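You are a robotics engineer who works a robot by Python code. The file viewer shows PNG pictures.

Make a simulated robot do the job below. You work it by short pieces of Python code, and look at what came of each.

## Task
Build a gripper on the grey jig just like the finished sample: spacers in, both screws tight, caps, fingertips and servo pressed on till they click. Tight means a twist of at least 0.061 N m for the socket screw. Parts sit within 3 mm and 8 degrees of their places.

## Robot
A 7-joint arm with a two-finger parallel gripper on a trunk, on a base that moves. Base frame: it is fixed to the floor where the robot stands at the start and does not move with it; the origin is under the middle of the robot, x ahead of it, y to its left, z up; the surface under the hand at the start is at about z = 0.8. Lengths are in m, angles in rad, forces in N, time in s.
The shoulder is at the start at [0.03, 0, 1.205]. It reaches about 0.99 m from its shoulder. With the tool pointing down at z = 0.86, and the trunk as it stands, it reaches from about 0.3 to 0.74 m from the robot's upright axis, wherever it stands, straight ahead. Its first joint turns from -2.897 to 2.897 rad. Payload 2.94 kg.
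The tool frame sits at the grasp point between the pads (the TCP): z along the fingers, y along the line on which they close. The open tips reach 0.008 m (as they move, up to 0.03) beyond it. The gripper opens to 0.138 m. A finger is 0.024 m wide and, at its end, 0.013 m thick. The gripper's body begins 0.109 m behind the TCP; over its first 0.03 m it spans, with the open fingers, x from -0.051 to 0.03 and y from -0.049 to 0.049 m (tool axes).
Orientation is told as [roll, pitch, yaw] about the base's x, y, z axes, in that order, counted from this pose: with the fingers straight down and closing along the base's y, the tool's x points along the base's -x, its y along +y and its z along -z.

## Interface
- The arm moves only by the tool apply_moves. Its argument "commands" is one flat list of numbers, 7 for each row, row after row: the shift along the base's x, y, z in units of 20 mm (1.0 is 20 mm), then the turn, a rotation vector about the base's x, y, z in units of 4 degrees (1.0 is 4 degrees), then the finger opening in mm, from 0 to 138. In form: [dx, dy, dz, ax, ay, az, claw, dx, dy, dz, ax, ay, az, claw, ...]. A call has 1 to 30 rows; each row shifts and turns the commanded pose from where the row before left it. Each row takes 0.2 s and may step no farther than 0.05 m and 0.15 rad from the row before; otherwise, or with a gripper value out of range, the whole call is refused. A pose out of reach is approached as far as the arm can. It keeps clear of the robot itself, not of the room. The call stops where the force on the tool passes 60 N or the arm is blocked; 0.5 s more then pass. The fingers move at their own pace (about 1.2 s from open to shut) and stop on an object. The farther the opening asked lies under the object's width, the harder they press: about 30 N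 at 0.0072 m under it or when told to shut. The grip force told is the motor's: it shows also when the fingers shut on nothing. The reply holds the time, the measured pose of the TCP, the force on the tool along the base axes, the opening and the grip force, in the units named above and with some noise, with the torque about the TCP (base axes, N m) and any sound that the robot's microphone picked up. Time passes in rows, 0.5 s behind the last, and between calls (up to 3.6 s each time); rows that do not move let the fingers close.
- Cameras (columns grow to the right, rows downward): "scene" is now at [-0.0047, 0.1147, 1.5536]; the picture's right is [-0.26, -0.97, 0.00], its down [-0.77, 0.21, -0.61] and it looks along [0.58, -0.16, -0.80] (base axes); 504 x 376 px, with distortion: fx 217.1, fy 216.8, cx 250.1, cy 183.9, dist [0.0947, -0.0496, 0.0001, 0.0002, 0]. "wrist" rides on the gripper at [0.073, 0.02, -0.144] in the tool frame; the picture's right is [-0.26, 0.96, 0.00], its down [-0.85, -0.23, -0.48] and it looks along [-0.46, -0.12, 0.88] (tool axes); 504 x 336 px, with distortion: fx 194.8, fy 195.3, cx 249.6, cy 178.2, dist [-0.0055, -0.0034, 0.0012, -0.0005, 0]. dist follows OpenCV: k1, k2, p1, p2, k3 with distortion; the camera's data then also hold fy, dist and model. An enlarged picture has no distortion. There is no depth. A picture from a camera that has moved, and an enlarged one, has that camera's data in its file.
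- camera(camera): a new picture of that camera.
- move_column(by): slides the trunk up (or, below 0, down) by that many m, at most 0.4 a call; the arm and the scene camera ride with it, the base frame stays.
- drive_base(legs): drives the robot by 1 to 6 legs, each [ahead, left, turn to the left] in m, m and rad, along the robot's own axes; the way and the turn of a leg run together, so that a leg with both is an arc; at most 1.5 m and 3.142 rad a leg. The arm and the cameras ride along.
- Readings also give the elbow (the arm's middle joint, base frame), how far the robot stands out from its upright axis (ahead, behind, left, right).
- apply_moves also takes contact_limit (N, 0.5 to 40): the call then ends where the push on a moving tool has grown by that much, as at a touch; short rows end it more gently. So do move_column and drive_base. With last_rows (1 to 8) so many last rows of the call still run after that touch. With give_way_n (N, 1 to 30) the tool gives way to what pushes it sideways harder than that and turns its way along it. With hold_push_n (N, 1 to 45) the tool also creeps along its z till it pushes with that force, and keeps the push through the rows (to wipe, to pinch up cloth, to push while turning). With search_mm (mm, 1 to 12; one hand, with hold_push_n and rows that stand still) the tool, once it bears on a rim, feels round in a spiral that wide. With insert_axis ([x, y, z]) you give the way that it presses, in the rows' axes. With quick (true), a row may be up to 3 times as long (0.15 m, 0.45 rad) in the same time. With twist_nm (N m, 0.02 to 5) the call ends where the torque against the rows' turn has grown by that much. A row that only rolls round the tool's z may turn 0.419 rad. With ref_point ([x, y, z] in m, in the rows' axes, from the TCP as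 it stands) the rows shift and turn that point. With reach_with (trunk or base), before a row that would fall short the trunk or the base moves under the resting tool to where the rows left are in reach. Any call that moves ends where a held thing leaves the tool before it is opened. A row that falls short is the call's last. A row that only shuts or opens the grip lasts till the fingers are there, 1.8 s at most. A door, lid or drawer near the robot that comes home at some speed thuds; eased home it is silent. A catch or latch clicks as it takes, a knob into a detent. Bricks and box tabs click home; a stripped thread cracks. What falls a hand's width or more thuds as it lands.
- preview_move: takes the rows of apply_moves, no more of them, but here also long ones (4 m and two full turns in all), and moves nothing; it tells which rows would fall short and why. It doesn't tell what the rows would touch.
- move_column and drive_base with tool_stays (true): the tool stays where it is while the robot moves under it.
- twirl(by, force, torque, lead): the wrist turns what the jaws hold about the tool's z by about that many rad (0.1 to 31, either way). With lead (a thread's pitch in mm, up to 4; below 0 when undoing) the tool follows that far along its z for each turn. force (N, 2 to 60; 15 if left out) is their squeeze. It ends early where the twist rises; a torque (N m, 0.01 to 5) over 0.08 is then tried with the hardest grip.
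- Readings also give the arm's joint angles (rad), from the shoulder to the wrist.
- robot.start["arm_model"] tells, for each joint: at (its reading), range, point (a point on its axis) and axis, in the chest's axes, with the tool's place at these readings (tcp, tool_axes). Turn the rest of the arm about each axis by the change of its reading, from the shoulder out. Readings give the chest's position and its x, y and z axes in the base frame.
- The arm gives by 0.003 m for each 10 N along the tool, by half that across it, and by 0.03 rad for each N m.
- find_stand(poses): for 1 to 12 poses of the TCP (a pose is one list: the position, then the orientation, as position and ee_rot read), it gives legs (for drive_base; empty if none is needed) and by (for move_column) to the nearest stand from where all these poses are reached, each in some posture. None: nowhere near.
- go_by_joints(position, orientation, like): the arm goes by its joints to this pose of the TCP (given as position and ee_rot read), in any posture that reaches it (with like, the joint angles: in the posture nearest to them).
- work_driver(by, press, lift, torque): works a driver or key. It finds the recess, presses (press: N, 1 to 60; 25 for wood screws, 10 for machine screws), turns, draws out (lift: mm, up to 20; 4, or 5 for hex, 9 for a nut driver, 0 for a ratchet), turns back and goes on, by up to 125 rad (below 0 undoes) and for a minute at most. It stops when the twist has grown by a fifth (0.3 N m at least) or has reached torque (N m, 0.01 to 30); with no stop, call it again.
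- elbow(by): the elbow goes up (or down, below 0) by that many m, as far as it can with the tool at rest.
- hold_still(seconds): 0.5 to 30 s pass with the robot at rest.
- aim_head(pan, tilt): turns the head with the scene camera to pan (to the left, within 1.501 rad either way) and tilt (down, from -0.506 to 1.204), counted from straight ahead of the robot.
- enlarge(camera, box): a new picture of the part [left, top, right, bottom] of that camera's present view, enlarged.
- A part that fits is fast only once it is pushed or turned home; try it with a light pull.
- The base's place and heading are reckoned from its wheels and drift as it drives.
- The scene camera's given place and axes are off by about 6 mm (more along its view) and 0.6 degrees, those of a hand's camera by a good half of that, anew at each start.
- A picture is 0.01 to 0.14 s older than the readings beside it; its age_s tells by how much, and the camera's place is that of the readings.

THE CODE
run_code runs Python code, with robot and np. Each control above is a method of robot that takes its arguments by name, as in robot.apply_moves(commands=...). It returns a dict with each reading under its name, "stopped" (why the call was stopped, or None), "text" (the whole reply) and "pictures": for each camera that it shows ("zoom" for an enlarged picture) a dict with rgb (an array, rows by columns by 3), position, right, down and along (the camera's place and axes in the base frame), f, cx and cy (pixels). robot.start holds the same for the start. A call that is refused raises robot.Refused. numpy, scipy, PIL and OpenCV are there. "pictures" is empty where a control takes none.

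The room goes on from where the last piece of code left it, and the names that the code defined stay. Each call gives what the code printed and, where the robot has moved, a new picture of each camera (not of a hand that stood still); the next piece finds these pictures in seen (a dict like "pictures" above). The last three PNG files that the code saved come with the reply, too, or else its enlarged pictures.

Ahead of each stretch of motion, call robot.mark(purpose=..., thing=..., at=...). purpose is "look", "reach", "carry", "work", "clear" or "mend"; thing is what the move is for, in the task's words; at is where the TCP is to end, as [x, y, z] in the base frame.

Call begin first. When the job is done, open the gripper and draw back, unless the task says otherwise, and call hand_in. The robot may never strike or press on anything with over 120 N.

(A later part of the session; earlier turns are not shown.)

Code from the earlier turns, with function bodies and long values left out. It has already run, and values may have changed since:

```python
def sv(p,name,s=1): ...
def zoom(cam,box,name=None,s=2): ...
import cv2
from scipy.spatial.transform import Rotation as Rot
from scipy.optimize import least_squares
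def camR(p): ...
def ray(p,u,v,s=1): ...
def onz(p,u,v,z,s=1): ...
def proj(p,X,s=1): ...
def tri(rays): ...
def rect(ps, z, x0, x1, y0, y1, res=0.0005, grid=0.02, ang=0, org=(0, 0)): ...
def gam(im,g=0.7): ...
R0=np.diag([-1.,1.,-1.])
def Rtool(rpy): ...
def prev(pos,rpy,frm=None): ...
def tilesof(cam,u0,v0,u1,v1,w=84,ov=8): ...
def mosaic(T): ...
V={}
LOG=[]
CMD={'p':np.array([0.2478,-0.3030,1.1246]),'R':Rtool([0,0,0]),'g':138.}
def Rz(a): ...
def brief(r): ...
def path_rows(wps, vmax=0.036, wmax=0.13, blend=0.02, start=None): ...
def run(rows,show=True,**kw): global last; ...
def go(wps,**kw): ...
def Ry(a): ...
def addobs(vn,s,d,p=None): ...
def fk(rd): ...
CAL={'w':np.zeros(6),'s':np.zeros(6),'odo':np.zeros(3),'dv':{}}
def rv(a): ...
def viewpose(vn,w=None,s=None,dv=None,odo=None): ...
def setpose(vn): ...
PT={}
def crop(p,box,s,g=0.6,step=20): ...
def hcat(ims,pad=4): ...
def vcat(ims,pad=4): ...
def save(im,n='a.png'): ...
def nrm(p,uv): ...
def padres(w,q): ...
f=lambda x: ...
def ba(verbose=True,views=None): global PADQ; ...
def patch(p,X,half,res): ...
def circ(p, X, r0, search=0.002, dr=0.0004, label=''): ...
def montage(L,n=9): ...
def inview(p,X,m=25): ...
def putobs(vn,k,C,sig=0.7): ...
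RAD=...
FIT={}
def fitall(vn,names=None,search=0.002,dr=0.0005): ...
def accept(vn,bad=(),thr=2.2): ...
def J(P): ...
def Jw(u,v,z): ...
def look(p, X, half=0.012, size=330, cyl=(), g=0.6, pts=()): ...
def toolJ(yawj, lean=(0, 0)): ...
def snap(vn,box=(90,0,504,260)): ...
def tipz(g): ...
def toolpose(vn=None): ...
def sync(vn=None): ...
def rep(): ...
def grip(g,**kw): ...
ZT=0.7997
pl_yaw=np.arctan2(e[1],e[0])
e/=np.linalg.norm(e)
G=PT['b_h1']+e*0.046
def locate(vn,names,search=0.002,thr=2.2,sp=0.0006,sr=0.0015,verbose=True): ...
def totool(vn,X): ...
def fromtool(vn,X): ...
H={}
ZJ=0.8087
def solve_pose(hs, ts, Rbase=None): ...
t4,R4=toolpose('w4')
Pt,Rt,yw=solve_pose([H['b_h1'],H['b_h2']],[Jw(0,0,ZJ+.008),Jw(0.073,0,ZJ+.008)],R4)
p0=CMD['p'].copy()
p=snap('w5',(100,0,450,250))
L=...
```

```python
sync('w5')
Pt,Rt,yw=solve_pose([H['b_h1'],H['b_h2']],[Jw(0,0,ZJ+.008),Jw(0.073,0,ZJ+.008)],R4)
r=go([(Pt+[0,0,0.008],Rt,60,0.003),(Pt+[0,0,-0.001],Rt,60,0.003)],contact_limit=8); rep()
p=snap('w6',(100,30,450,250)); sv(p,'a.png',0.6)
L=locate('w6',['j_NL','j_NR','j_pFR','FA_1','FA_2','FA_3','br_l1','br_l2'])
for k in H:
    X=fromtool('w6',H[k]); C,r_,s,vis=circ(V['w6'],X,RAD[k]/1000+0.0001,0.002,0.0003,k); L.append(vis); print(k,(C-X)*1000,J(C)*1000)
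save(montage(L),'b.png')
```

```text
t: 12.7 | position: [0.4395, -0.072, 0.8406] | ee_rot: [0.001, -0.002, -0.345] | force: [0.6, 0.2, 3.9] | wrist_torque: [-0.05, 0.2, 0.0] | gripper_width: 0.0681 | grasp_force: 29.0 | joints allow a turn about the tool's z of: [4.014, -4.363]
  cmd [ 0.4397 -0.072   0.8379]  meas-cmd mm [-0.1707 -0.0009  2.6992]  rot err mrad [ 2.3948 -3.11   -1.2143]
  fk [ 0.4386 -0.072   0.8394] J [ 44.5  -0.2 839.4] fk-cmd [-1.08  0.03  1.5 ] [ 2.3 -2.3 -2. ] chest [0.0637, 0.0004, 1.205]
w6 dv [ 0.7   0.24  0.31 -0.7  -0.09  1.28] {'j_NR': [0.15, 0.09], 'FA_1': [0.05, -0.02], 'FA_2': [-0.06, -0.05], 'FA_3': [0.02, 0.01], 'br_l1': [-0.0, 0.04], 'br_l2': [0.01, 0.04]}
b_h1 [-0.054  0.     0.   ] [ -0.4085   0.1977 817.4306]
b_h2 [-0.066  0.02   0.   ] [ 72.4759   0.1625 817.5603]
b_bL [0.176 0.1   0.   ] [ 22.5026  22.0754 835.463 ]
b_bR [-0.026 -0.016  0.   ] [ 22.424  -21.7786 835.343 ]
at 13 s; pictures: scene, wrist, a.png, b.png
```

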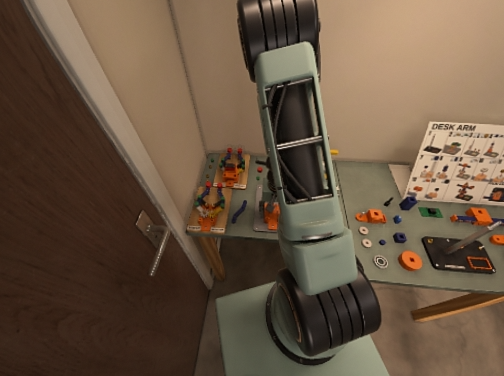

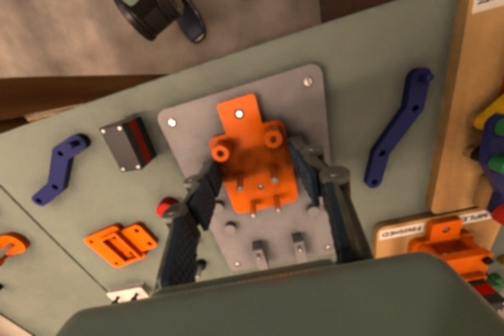

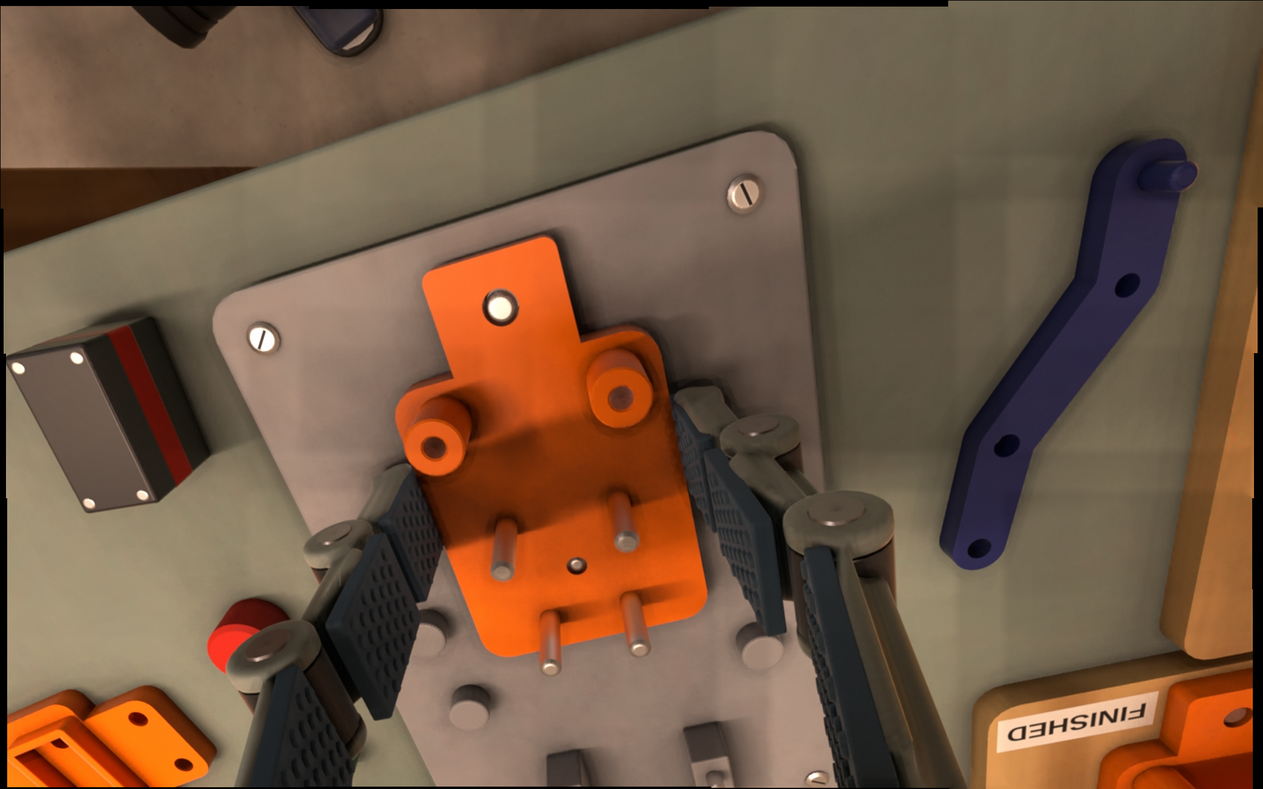

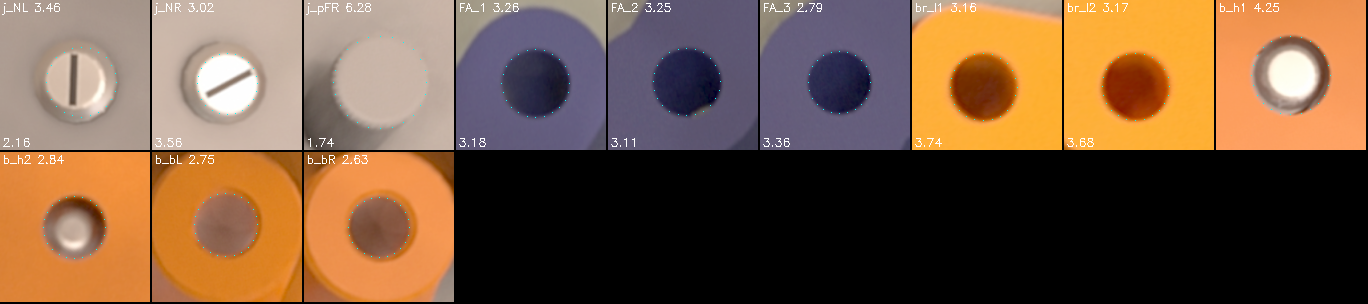

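```python
PLZ=0.8174
def side(vn,x=0.013,res=0.0003,yr=0.1,z0=-0.125,z1=0.04):
    p=V[vn]; ys=np.arange(-yr,yr,res); zs=np.arange(z0,z1,res); Y,Z=np.meshgrid(ys,zs)
    uv=proj(p,fromtool(vn,np.stack([np.full_like(Y,x),Y,Z],-1))).astype(np.float32); im=gam(cv2.remap(p['rgb'],uv[...,0],uv[...,1],cv2.INTER_CUBIC)); o=im.copy()
    for g in np.arange(-0.1,0.101,0.01):
        c=int(round((g+yr)/res)); cv2.line(o,(c,0),(c,o.shape[0]),(255,255,255),1); cv2.putText(im,'%d'%round(g*1000),(c+1,10),0,0.33,(255,255,0),1)
    for g in np.arange(-0.12,0.04,0.01):
        c=int(round((g-z0)/res)); cv2.line(o,(0,c),(o.shape[1],c),(255,255,255),1); cv2.putText(im,'%d'%round(g*1000),(1,c-1),0,0.33,(255,255,0),1)
    return cv2.addWeighted(im,0.75,o,0.25,0)
save(hcat([side('w2'),side('w0')]),'a.png')
K=np.r_[PT['key_h'][:2],0.905]
save(hcat([look(V[v],K,0.05,330,pts=[np.r_[K[:2],z] for z in(0.88,0.89,0.90,0.91,0.92)]) for v in('s0','s1','w1','w2')]),'b.png')
print(J(K))
```

```text
[ 0.3265 -0.2301  0.905 ]
at 13 s; pictures: a.png, b.png
```

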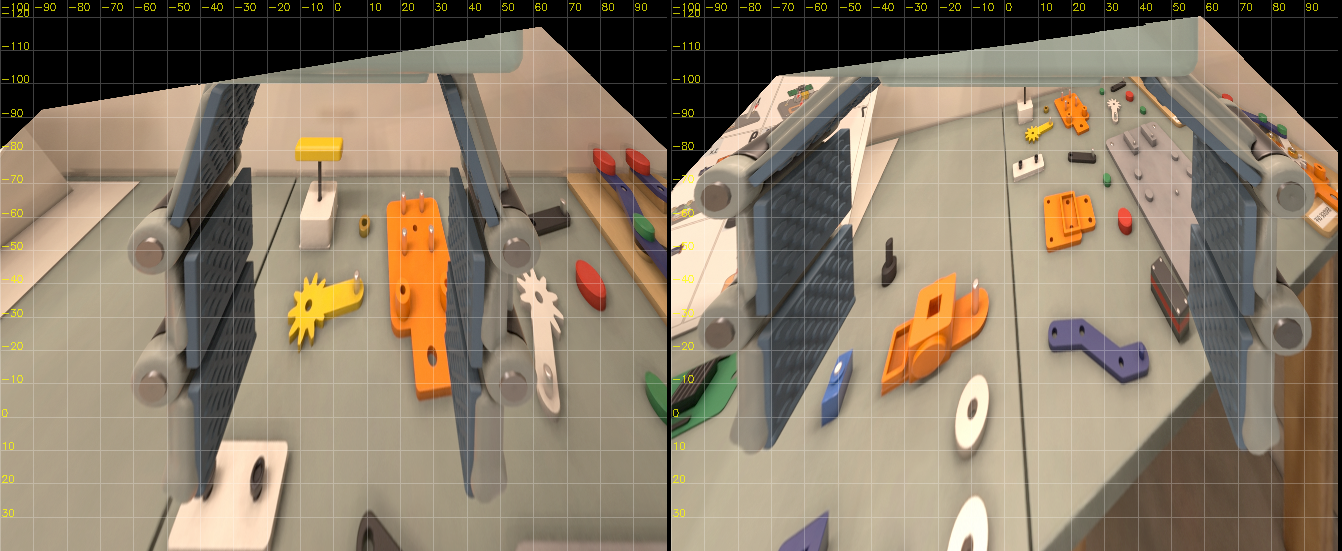

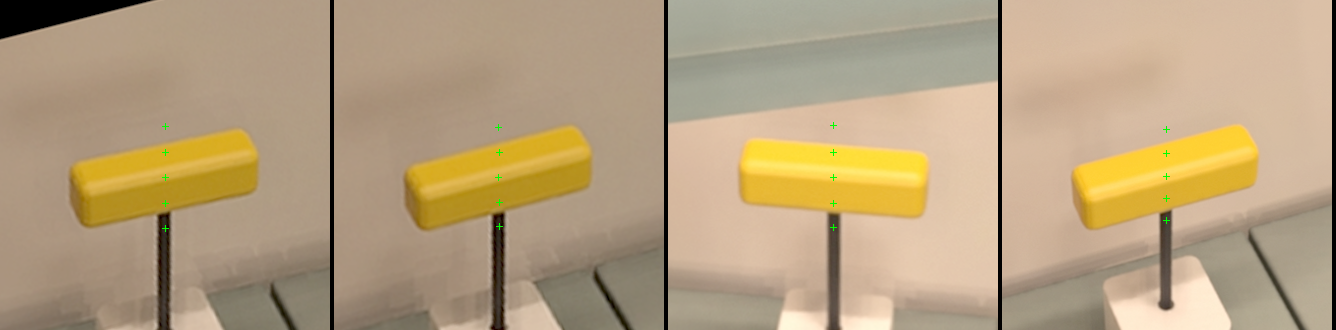

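```python
for k in H: PT['p_'+k[2:]]=fromtool('w6',H[k]); RAD['p_'+k[2:]]=RAD[k]+0.15
def check(wps):
    rows=path_rows(wps); 
    if len(rows)>30: rows=path_rows(wps,vmax=0.07,wmax=0.26)
    print(len(rows),'rows:',robot.preview_move(commands=[float(x) for row in rows for x in row])['text'])
def armgrip(h,p,s):
    e=PT[p]-PT[h]; e[2]=0; e/=np.linalg.norm(e); G=PT[h]+e*s; G[2]=ZT+0.0025+tipz(14); return G,np.arctan2(e[1],e[0])
G,yw=armgrip('y_h','y_p',0.034); print(G,yw,J(G))
robot.mark(purpose='clear',thing='orange base plate',at=list(CMD['p']+[0,0,0.05]))
grip(75,show=False)
p0=CMD['p'].copy(); Rn=CMD['R'].copy()
wps=[(p0+[0,0,0.035],Rn,75,0.02),(p0+[0.02,-0.03,0.06],Rz(0.15)@Rn,66),(G+[-0.012,0.012,0.065],Ry(yw-0.1),24),(G+[0,0,0.04],Ry(yw),22,0.025),(G+[0,0,0.022],Ry(yw),22,0.015)]
check(wps)
robot.mark(purpose='reach',thing='yellow gear arm',at=list(G))
r=go(wps); rep(); print(r['joint angles'],r['elbow'])
p=snap('w7',(90,0,450,250)); sv(p,'a.png',0.6)
save(montage(locate('w7',['y_h','sp1','br_s1','br_s2','br_l1','br_l2','A_h','w_h','j_FR'])),'b.png')
```

```text
[ 0.5952 -0.3266  0.8313] 1.0446944076838567 [ 0.2779 -0.1872  0.8313]
16 rows: every row is in reach
t: 17.5 | position: [0.5957, -0.3269, 0.8527] | ee_rot: [0.003, -0.006, 1.052] | force: [0.3, -0.8, -0.5] | wrist_torque: [0.01, 0.0, 0.01] | gripper_width: 0.0215 | grasp_force: 0.2 | joints allow a turn about the tool's z of: [5.236, -1.92]
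  cmd [ 0.5952 -0.3266  0.8533]  meas-cmd mm [ 0.489  -0.2713 -0.6303]  rot err mrad [ 6.6966 -0.3942  7.3146]
  fk [ 0.5943 -0.327   0.8541] J [ 277.1 -187.9  854.1] fk-cmd [-0.93 -0.41  0.73] [ 5.4 -1.5  4.1] chest [0.0639, 0.0004, 1.2046]
[0.466, 1.063, -0.19, 1.316, 0.243, 0.787, -1.782] [0.3883, -0.1524, 1.3511]
w7 dv [ 0.05  0.3   0.1  -0.25 -0.29  1.47] {'y_h': [0.03, 0.1], 'br_s1': [-0.13, 0.0], 'br_s2': [0.04, -0.1], 'br_l1': [-0.06, -0.03], 'br_l2': [-0.02, -0.02], 'A_h': [0.24, 0.08], 'j_FR': [-0.28, -0.02]}
at 18 s; pictures: scene, wrist, a.png, b.png
```

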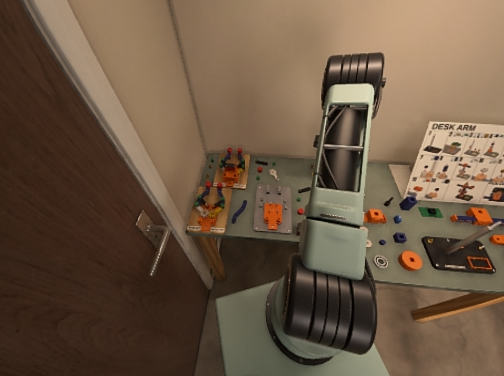

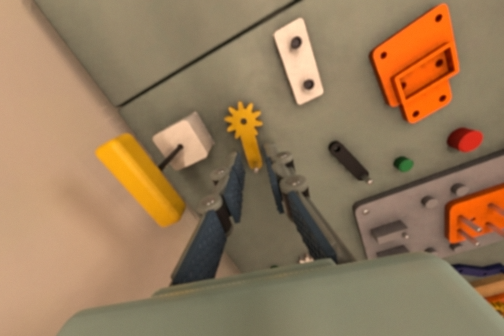

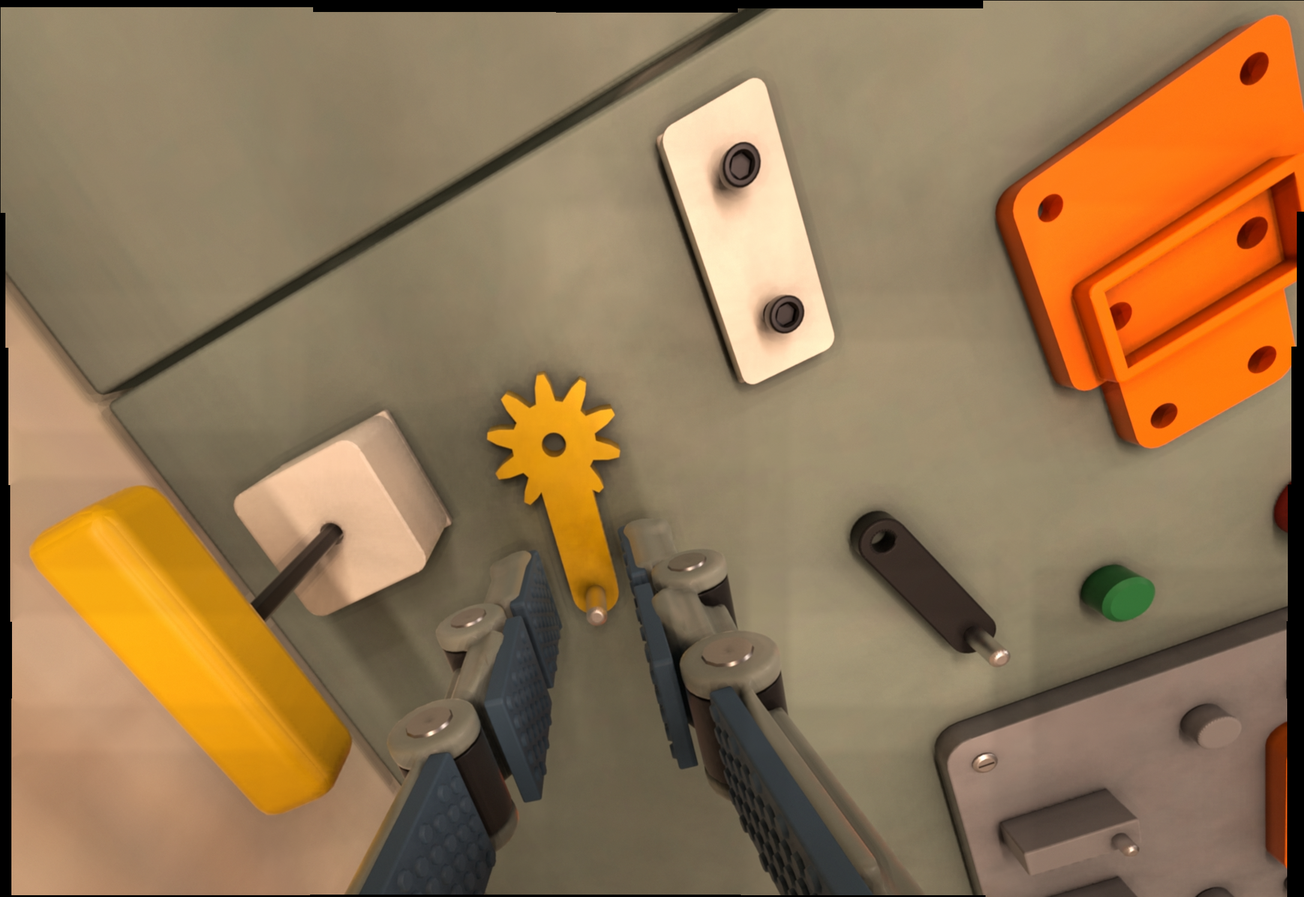

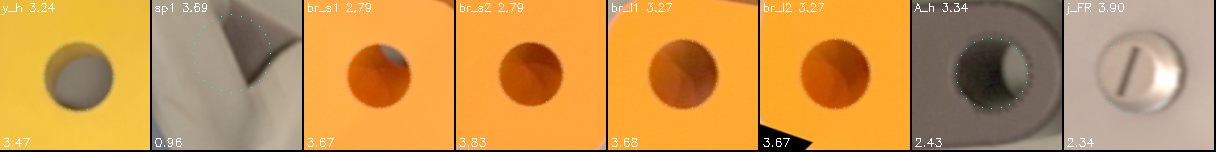

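```python
def snaps(vn,box=(180,135,350,250)):
    V[vn]=mosaic(tilesof('scene',*box)); V[vn]['rd']=LOG[-1]; setpose(vn); return V[vn]
snaps('s7')
def addfit(vn,names,search=0.0015,thr=2.3):
    m=fitall(vn,names,search,0.0003); accept(vn,thr=thr); return m
addfit('w7',['y_h','br_s1','br_s2','br_l1','br_l2','A_h','g1'])
for v in('w5','w6'): addfit(v,['FA_1','FA_2','FA_3','br_l1','br_l2'])
sync('w7')
r=go([(G,Ry(yw),22)],vmax=0.012,show=False)
r=grip(7); rep()
p=snap('w8',(150,0,450,230)); sv(p,'a.png',0.6)
L=locate('w8',['br_s1','br_s2','br_l1','br_l2','A_h','g1'])
RAD['y_h']=RAD['w_h']=RAD['A_h']=RAD['B_h']=3.25
for k in('y_p','w_p','A_p','B_p'): RAD[k]=2.2
def inhand(vn,names,L,search=0.002):
    H={}
    for k in names:
        C,r,s,vis=circ(V[vn],PT[k],RAD[k]/1000,search,0.0003,k); L.append(vis); H[k]=totool(vn,C); print(k,'moved',((C-PT[k])*1000).round(2),'tool',(H[k]*1000).round(2),'score %.2f'%s)
    return H
H=inhand('w8',['y_h','y_p'],L)
save(montage(L),'b.png')
```

```text
t: 19.8 | position: [0.596, -0.3268, 0.8303] | ee_rot: [-0.002, 0.003, 1.042] | force: [-0.4, -0.2, 1.0] | mean force: [-0.07, -0.13, 0.19] | wrist_torque: [-0.01, 0.03, -0.01] | gripper_width: 0.014 | grasp_force: 24.9 | joints allow a turn about the tool's z of: [5.236, -1.92]
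  cmd [ 0.5952 -0.3266  0.8313]  meas-cmd mm [ 0.789  -0.1713 -1.0303]  rot err mrad [-3.5989 -0.2182 -2.6914]
  fk [ 0.5952 -0.3271  0.8309] J [ 278.  -187.7  830.9] fk-cmd [-0.06 -0.52 -0.43] [-3.5  1.7 -3.4] chest [0.0639, 0.0003, 1.2046]
w8 dv [ 0.4   0.78  0.    0.56 -0.7   1.  ] {'br_s1': [-0.16, -0.02], 'br_l1': [-0.07, 0.04], 'A_h': [0.13, 0.12], 'g1': [0.77, -0.43]}
y_h moved [-0.09 -0.02  0.  ] tool [34.39  0.16 23.26] score 3.38
y_p moved [0.81 0.44 0.  ] tool [-12.49  -0.29   9.17] score 1.98
at 20 s; pictures: scene, wrist, a.png, b.png
```

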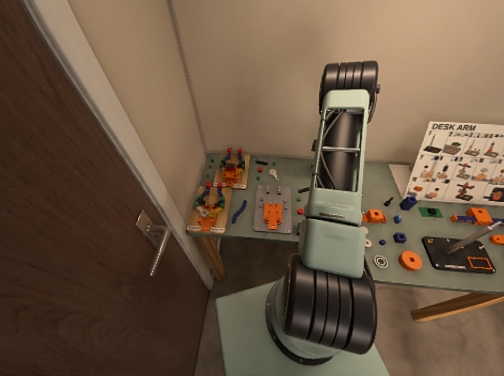

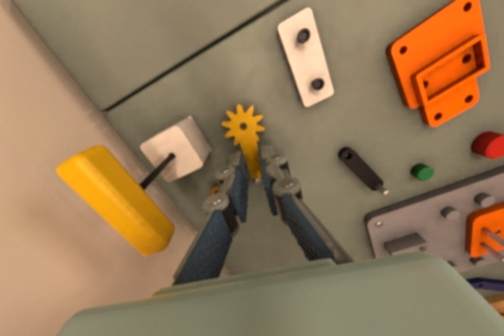

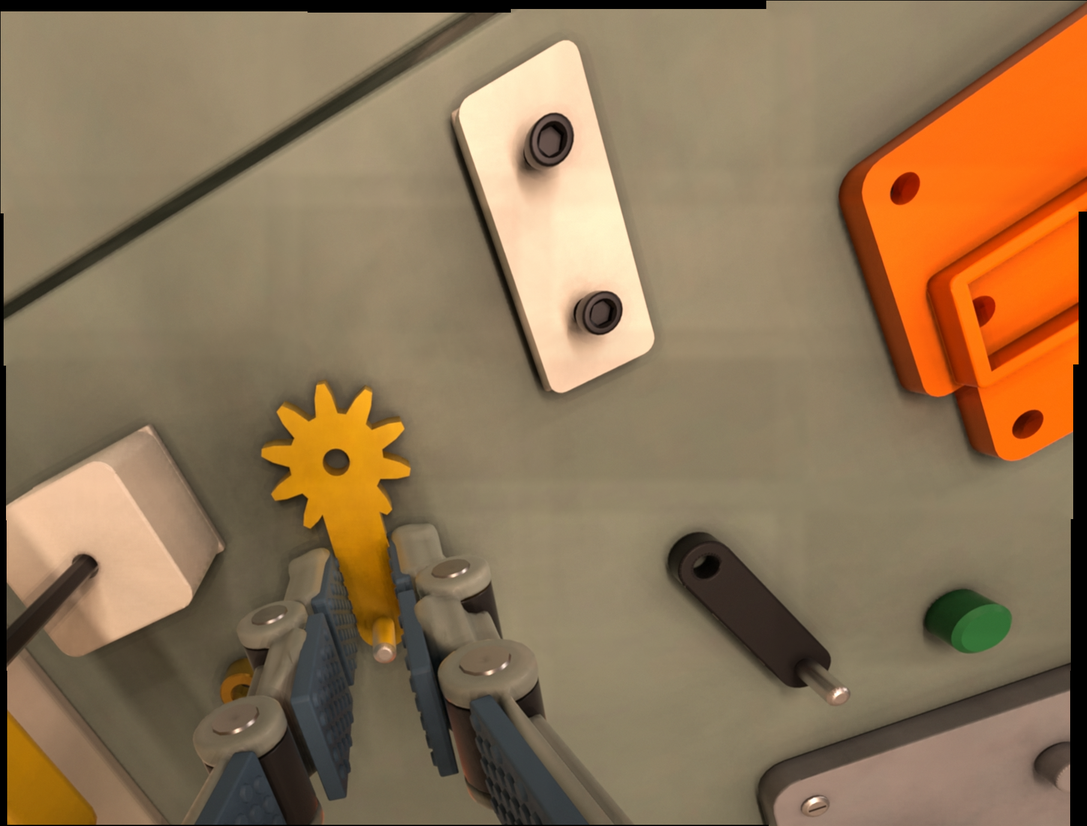

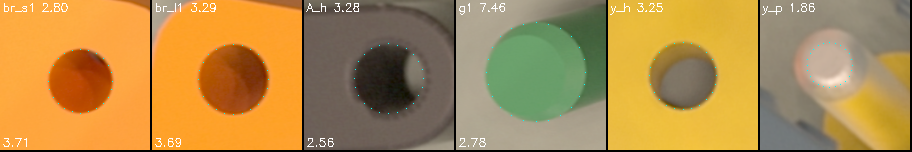

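```python
e=PT['p_h2']-PT['p_h1']; e[2]=0; e/=np.linalg.norm(e); n_=np.array([-e[1],e[0],0]); O_=PT['p_h1'].copy(); O_[2]=0
def PLw(u,v,z): return O_+e*u+n_*v+[0,0,z]
L=[]
for k,(u_,v_) in dict(p_gL=(.056,.0155),p_gR=(.056,-.0155),p_lL=(.088,.012),p_lR=(.088,-.012)).items():
    PT[k]=PLw(u_,v_,PLZ+.024); RAD[k]=2.1
    C,r_,s,vis=circ(V['w6'],PT[k],.0021,.001,.0004,k); L.append(vis); print(k,J(PT[k])*1000,(J(C)-J(PT[k]))*1000,s)
L2=[look(V[v],PT[k]-[0,0,.012],.017,300,[(PT[k][0],PT[k][1],PLZ,PLZ+.0232,.003)]) for v in('w6','s7') for k in('p_gR','p_lL')]
save(vcat([hcat(L),hcat(L2)]),'c.png')
def armpose(H,h,p,pin,post,Rb):
    # hole on the pin, arm towards the post
    a=Rb@(H[p]-H[h]); b=post-pin; yaw=np.arctan2(b[1],b[0])-np.arctan2(a[1],a[0]); R=Rz(yaw)@Rb
    return np.r_[pin[:2],PLZ+0.008]-R@H[h],R
t8,R8=toolpose('w8'); sync('w8')
Pt,Rt=armpose(H,'y_h','y_p',PT['p_gR'],PT['j_pNR'],R8); print(Pt,J(Pt))
robot.mark(purpose='carry',thing='yellow gear arm',at=list(Pt))
p0=CMD['p'].copy()
def slerp(Ra,Rb,f): return rv(f*Rot.from_matrix(Rb@Ra.T).as_rotvec())@Ra
wps=[(p0+[0,0,0.03],R8,7,0.02),(p0+[-0.025,0.03,0.06],slerp(R8,Rt,0.1),7),(Pt+[0.005,-0.012,0.05],slerp(R8,Rt,0.93),7),(Pt+[0,0,0.04],Rt,7,0.02),(Pt+[0,0,0.029],Rt,7,0.012)]
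check(wps); r=go(wps); rep()
p=snap('w9',(100,0,450,250)); sv(p,'a.png',0.6)
L=locate('w9',['p_h1','p_bL','p_bR','j_NL','j_NR','FA_1','FA_2','FA_3','br_l1','br_l2','FB_1','FB_2','FB_3','j_pNL','j_pFL'])
def held(vn,H,L,search=0.0015):
    out={}
    for k in H:
        X=fromtool(vn,H[k]); C,r_,s,vis=circ(V[vn],X,RAD[k]/1000,search,0.0003,k); L.append(vis); print(k,'slip',((totool(vn,C)-H[k])*1000).round(2),'J',(J(C)*1000).round(2),'%.2f'%s); out[k]=totool(vn,C)
    return out
H2=held('w9',H,L); save(montage(L),'b.png')
```

```text
p_gL [ 55.6529  15.6775 841.4   ] [ 0.065  -0.4186  0.    ] 1.9705111004064202
p_gR [ 55.6317 -15.3225 841.4   ] [ 0.1324 -0.1501  0.    ] 2.0837339002034923
p_lL [ 87.6505  12.1556 841.4   ] [-0.4734 -0.1908  0.    ] 2.3208200678706743
p_lR [ 87.634  -11.8444 841.4   ] [-0.5176 -0.0792  0.    ] 2.412527762113227
[ 0.4565 -0.122   0.8486] [ 0.0782 -0.0413  0.8486]
22 rows: every row is in reach
t: 24.6 | position: [0.4574, -0.1217, 0.8769] | ee_rot: [-0.001, 0.003, -1.194] | force: [-0.2, -0.1, 0.1] | wrist_torque: [-0.02, 0.01, -0.01] | gripper_width: 0.014 | grasp_force: 24.4 | joints allow a turn about the tool's z of: [3.142, -4.887]
  cmd [ 0.4565 -0.122   0.8776]  meas-cmd mm [ 0.9341  0.3204 -0.6598]  rot err mrad [-0.2011  0.3668  1.294 ]
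  fk [ 0.4576 -0.1223  0.8777] J [ 79.4 -41.3 877.7] fk-cmd [ 1.16 -0.33  0.18] [-0.1 -1.2  1.9] chest [0.0642, -0.0002, 1.2046]
w9 dv [-0.79  0.59 -0.41  0.19 -0.5   0.35] {'p_h1': [0.04, -0.07], 'p_bL': [-0.13, 0.08], 'p_bR': [-0.04, -0.13], 'j_NR': [0.25, 0.01], 'br_l1': [-0.07, 0.06], 'FB_2': [0.08, -0.04], 'FB_3': [0.0, 0.02]}
y_h slip [ 0.05 -0.06  0.  ] J [ 55.79 -14.99 854.15] 2.65
y_p slip [-0.1  -0.27 -0.  ] J [ 86.38 -50.76 868.13] 3.29
at 25 s; pictures: scene, wrist, c.png, a.png, b.png
```

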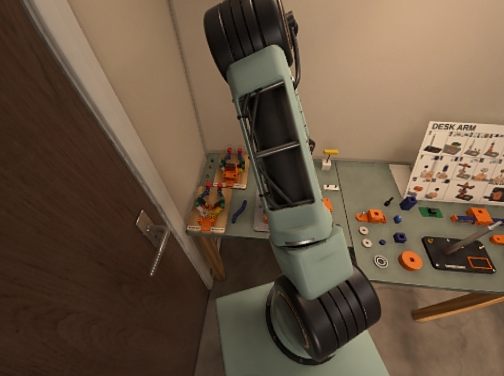

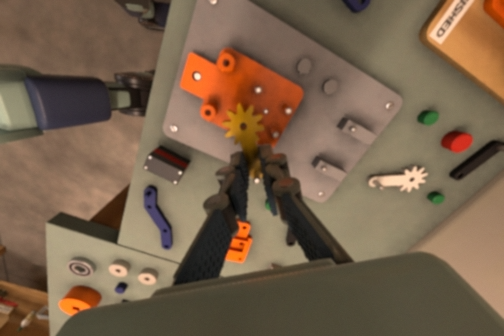

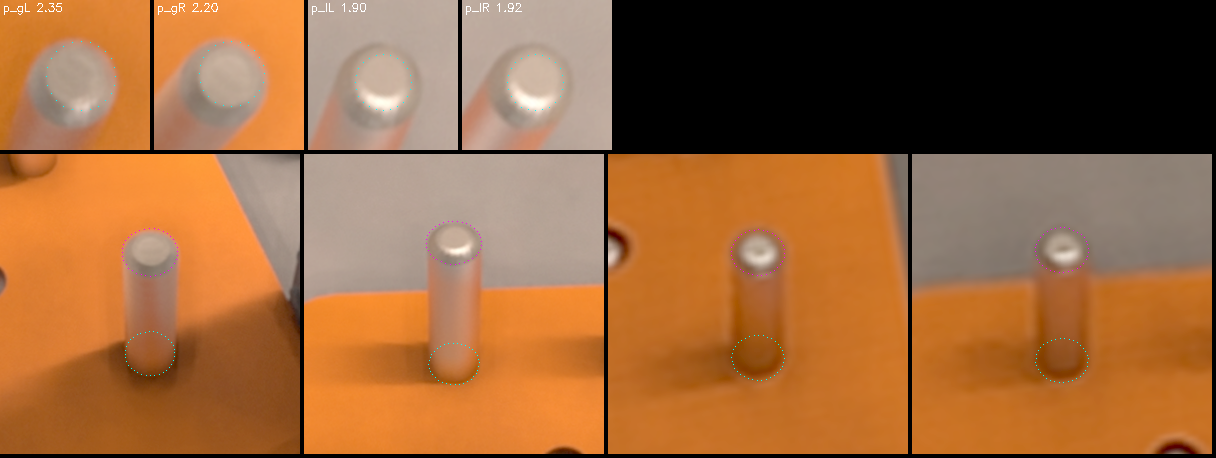

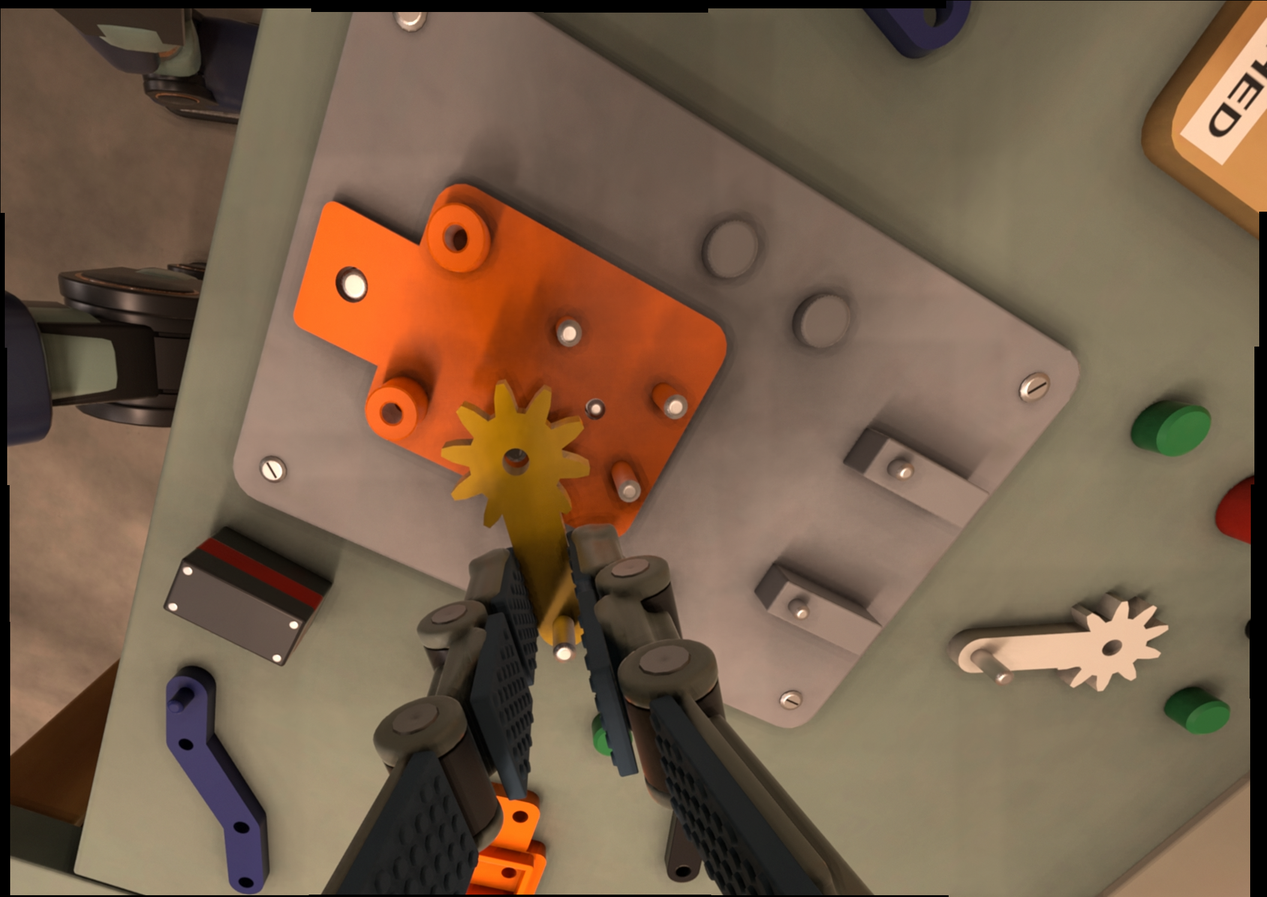

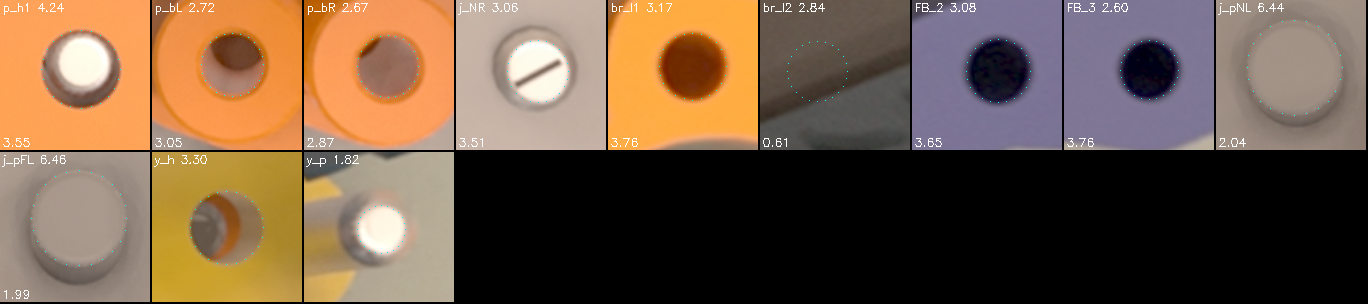

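```python
L=[]
for k in('p_gL','p_lL','p_lR'):
    RAD[k]=1.8; C,r_,s,vis=circ(V['w9'],PT[k],.0018,.001,.0002,k); L.append(vis); print(k,((J(C)-J(PT[k]))*1000).round(2),s)
RAD['p_gR']=1.8
for k in('y_p','w_p','A_p','B_p'): RAD[k]=1.8
sync('w9')
Pt,Rt=armpose(H,'y_h','y_p',PT['p_gR'],PT['j_pNR'],R8)
r=go([(Pt+[0,0,0.026],Rt,7,0.003),(Pt+[0,0,-0.0005],Rt,7,0.0045)],contact_limit=6); rep()
p=snap('w10',(100,30,450,250)); sv(p,'a.png',0.6)
L+=locate('w10',['p_h1','p_bL','p_bR','j_NR','br_l1','FB_2','FB_3','p_gL','p_lL','p_lR'])
H2=held('w10',H,L); save(montage(L),'b.png')
```

```text
p_gL [-0.23 -0.09  0.  ] 3.3600752220630965
p_lL [-0.42 -0.06  0.  ] 3.131702955303014
p_lR [-0.42  0.04  0.  ] 2.474227581743
t: 26.6 | position: [0.4567, -0.1226, 0.8481] | ee_rot: [-0.001, 0.001, -1.194] | force: [-0.8, 1.3, 2.7] | wrist_torque: [-0.02, 0.02, 0.03] | gripper_width: 0.014 | grasp_force: 24.9 | joints allow a turn about the tool's z of: [3.142, -4.887]
  cmd [ 0.4565 -0.122   0.8481]  meas-cmd mm [ 0.2341 -0.5796  0.0402]  rot err mrad [-2.0612 -0.3679  1.2936]
  fk [ 0.4561 -0.1225  0.849 ] J [ 78.  -41.9 849. ] fk-cmd [-0.39 -0.44  0.91] [-0.3 -0.8  2.2] chest [0.0639, 0.0001, 1.2047]
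w10 dv [ 0.18  0.37  0.33  0.19 -1.05  0.91] {'p_h1': [-0.0, -0.1], 'p_bL': [-0.24, 0.1], 'p_bR': [-0.16, -0.25], 'j_NR': [0.37, 0.18], 'br_l1': [-0.22, 0.09], 'FB_2': [0.12, -0.04], 'FB_3': [0.12, 0.07], 'p_gL': [0.1, -0.04], 'p_lL': [0.18, 0.06]}
y_h slip [-0.54  0.03 -0.  ] J [ 55.8  -15.9  826.11] 1.51
y_p slip [-0.08 -0.25 -0.  ] J [ 85.96 -51.24 840.1 ] 3.22
at 27 s; pictures: scene, wrist, a.png, b.png
```

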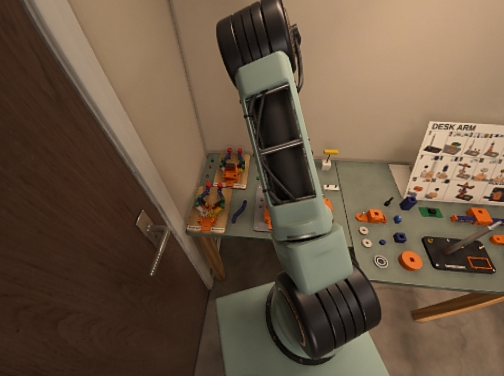

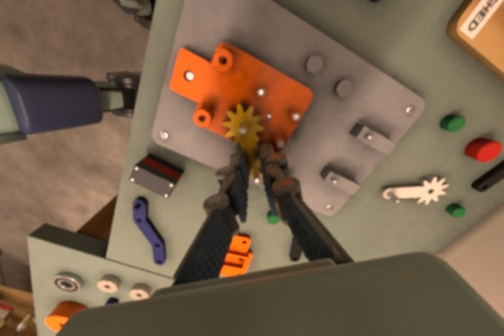

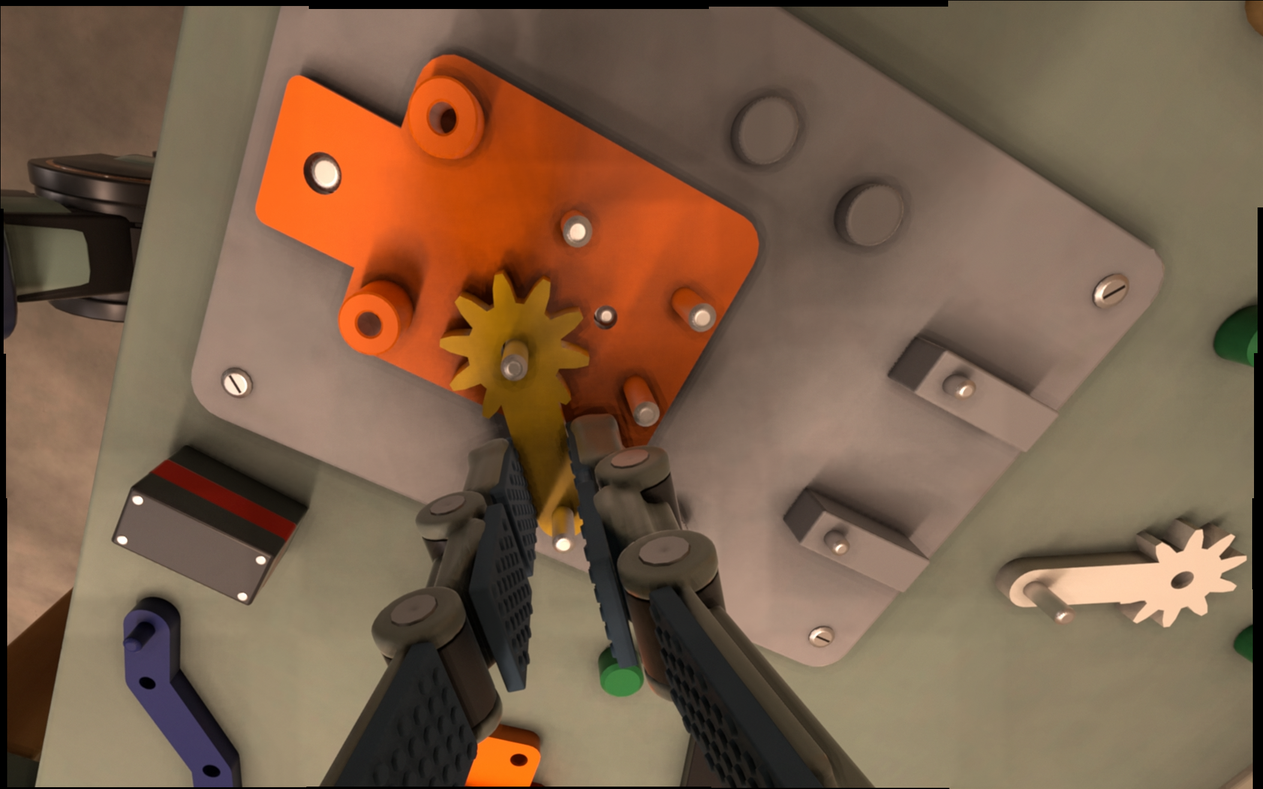

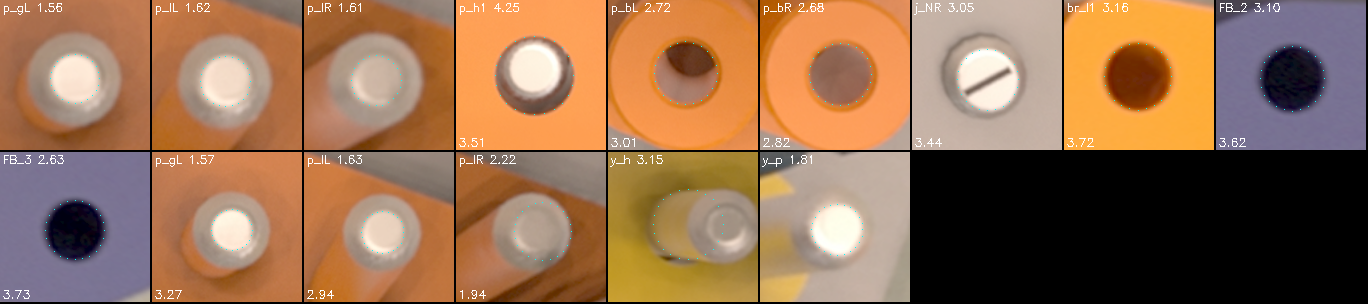

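```python
def release(g,thing):
    robot.mark(purpose='clear',thing=thing,at=list(CMD['p']+[0,0,0.04])); return grip(g,show=False)
def near(yaw,ref): return yaw+2*np.pi*np.round((ref-yaw)/(2*np.pi))
def yawof(R): M=R@R0.T; return np.arctan2(M[1,0],M[0,0])
def travel(G,y0,y1,g0,g1,up=0.03,top=None,down=0.03,end=0.0,R1=None,vd=0.014,Ra=None):
    # up, across (turning from yaw y0 to y1), down to G+end
    p0=CMD['p'].copy(); Ra=CMD['R'].copy(); Rb=Ry(y1) if R1 is None else R1
    T0=Rz(-y0)@Ra; T1=Rz(-y1)@Rb
    Rf=lambda f: Rz(y0+f*(y1-y0))@slerp(T0,T1,f)
    a=p0+[0,0,up]; b=np.array(G)+[0,0,down]; top=top or max(a[2],b[2])+0.02
    def pt(f,z): q=a+f*(b-a); q[2]=z; return q
    W=[(a,Ra,g0,0.018),(pt(0.15,max(top-0.004,a[2])),Rf(0.1),g0+0.15*(g1-g0)),(pt(0.5,top),Rf(0.5),g0+0.6*(g1-g0)),(pt(0.9,max(top-0.006,b[2])),Rf(0.92),g1),(b,Rb,g1,0.022)]
    if down-end>1e-4: W.append((np.array(G)+[0,0,end],Rb,g1,vd))
    return W
G,yw=armgrip('w_h','w_p',0.034); print(G,yw,J(G))
release(19,'yellow gear arm')
y0=yawof(CMD['R']); wps=travel(G,y0,near(yw,-2.9),19,22,up=0.028,down=0.035)
check(wps)
robot.mark(purpose='reach',thing='white gear arm',at=list(G))
r=go(wps); rep(); print(r['joint angles'],r['elbow'])
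p=snap('w11',(90,0,450,250)); sv(p,'a.png',0.6)
L=locate('w11',['w_h','B_h','A_h','g2','g3','r2','j_FL','j_FR','sp1','f_h'])
print((totool('w11',PT['w_h'])*1000),(totool('w11',PT['w_p'])*1000)); save(montage(L),'b.png')
```

```text
[ 0.6259 -0.1498  0.8313] -2.9703788355714056 [ 0.2471 -0.0103  0.8313]
20 rows: every row is in reach
t: 31.5 | position: [0.6269, -0.1494, 0.8307] | ee_rot: [-0.006, -0.001, -2.971] | force: [0.5, -0.8, 0.4] | wrist_torque: [-0.01, 0.02, 0.02] | gripper_width: 0.0212 | grasp_force: 0.2 | joints allow a turn about the tool's z of: [1.047, -6.283]
  cmd [ 0.6259 -0.1498  0.8313]  meas-cmd mm [ 1.0384  0.3518 -0.6303]  rot err mrad [ 5.7425  2.0059 -0.6242]
  fk [ 0.6282 -0.1494  0.8307] J [249.2  -9.2 830.7] fk-cmd [ 2.38  0.35 -0.6 ] [4.6 1.6 2. ] chest [0.0654, -0.0003, 1.2046]
[-0.297, 1.267, -0.902, 1.513, 1.154, 0.965, 1.991] [0.436, 0.0748, 1.289]
w11 dv [-1.81 -0.38  0.43 -0.3   0.08  0.76] {'w_h': [-0.01, 0.19], 'A_h': [0.11, -0.02], 'g2': [0.04, 0.05], 'g3': [0.1, 0.16], 'r2': [-0.1, -0.2], 'j_FR': [-0.34, -0.35]}
[33.4645  0.0725 23.4004] [-12.6411  -0.1174   9.4731]
at 32 s; pictures: scene, wrist, a.png, b.png
```

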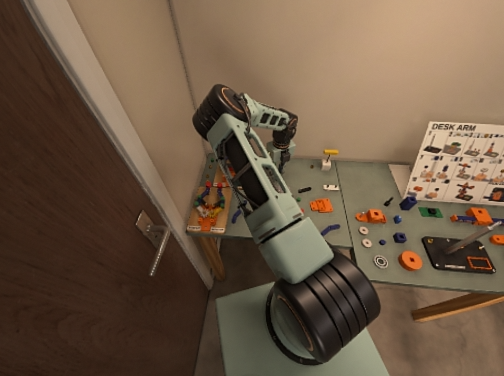

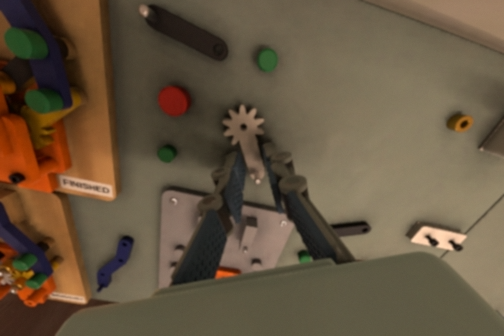

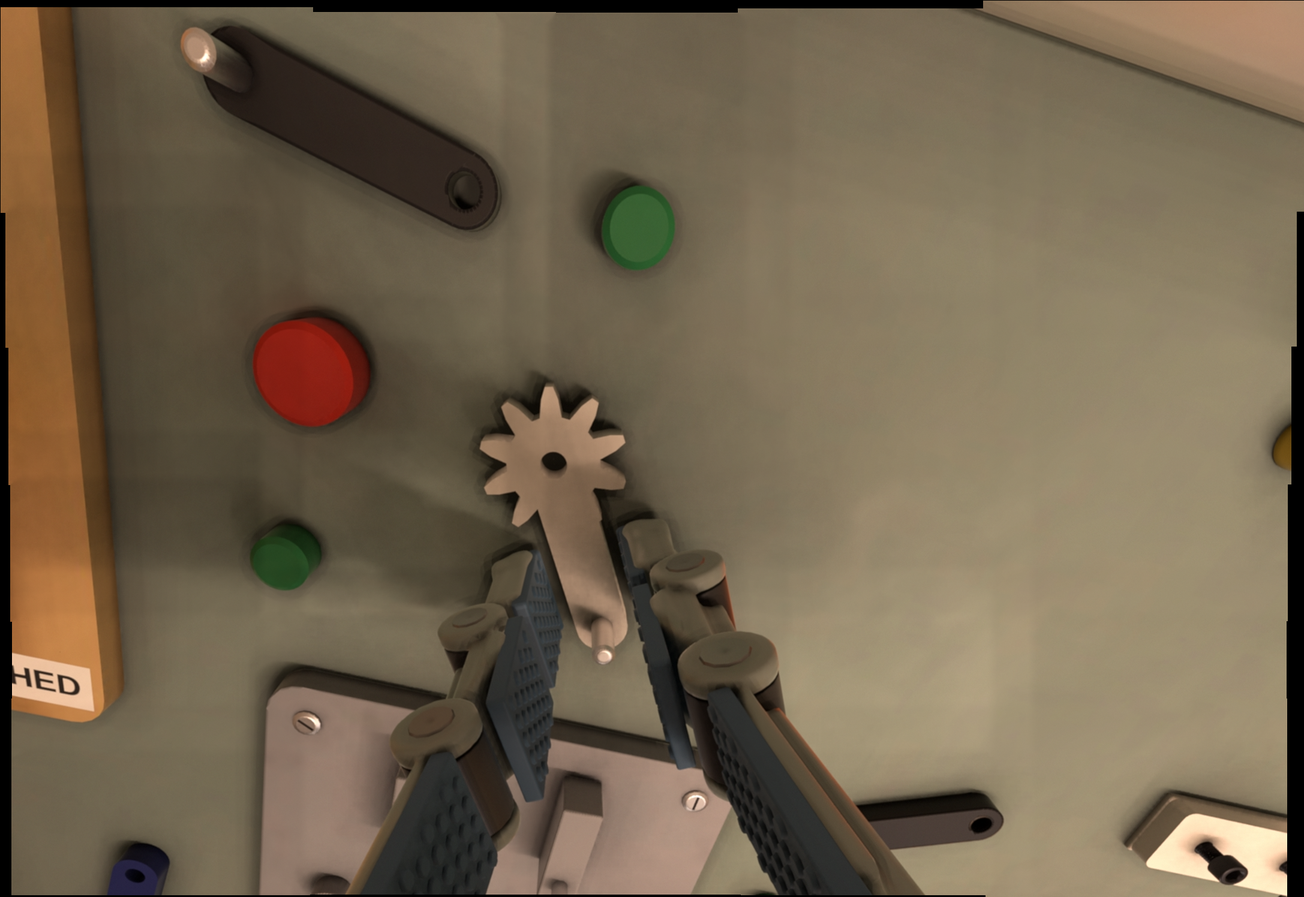

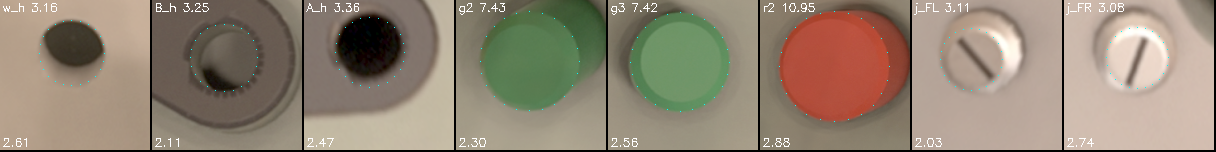

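```python
r=grip(7); rep()
p=snap('w12',(120,0,450,250))
L=locate('w12',['B_h','A_h','g2','g3','r2','j_FL','j_FR'],sp=0.0012)
H=inhand('w12',['w_h','w_p'],L); save(montage(L),'b.png')
s=snaps('s12',(230,85,330,215))
im=gam(s['rgb'],0.55).copy(); t,R=toolpose('w12')
th=np.linspace(0,2*np.pi,90)
for z,rr,col in[(-0.109,0.05,(0,255,255)),(-0.16,0.05,(0,255,0)),(-0.202,0.05,(255,255,0)),(-0.272,0.05,(255,0,255))]:
    for q in proj(s,t+np.stack([rr*np.cos(th),rr*np.sin(th),np.full(90,z)],-1)@R.T): cv2.circle(im,(int(q[0]),int(q[1])),0,col,-1)
save(cv2.resize(im,None,fx=1.5,fy=1.5,interpolation=cv2.INTER_CUBIC),'a.png')
```

```text
t: 32.4 | position: [0.6268, -0.1494, 0.8308] | ee_rot: [-0.006, -0.001, -2.971] | force: [0.4, 0.2, 0.3] | mean force: [0.21, 0.2, -0.17] | wrist_torque: [0.01, 0.02, 0.0] | gripper_width: 0.0141 | grasp_force: 25.3 | joints allow a turn about the tool's z of: [1.047, -6.283]
  cmd [ 0.6259 -0.1498  0.8313]  meas-cmd mm [ 0.9384  0.3518 -0.5303]  rot err mrad [ 5.7425  2.0059 -0.6242]
  fk [ 0.6283 -0.1493  0.8308] J [249.2  -9.1 830.8] fk-cmd [ 2.42  0.45 -0.54] [4.6 1.5 3. ] chest [0.0654, -0.0002, 1.2046]
w12 dv [-1.91 -0.48  0.32  0.02  0.04 -0.14] {'g2': [0.05, 0.11], 'g3': [0.13, 0.21], 'r2': [-0.11, -0.15]}
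w_h moved [0.27 0.07 0.  ] tool [33.8   0.07 23.36] score 2.59
w_p moved [-0.98 -0.21  0.  ] tool [-13.58  -0.07   9.42] score 2.76
at 32 s; pictures: scene, wrist, b.png, a.png
```

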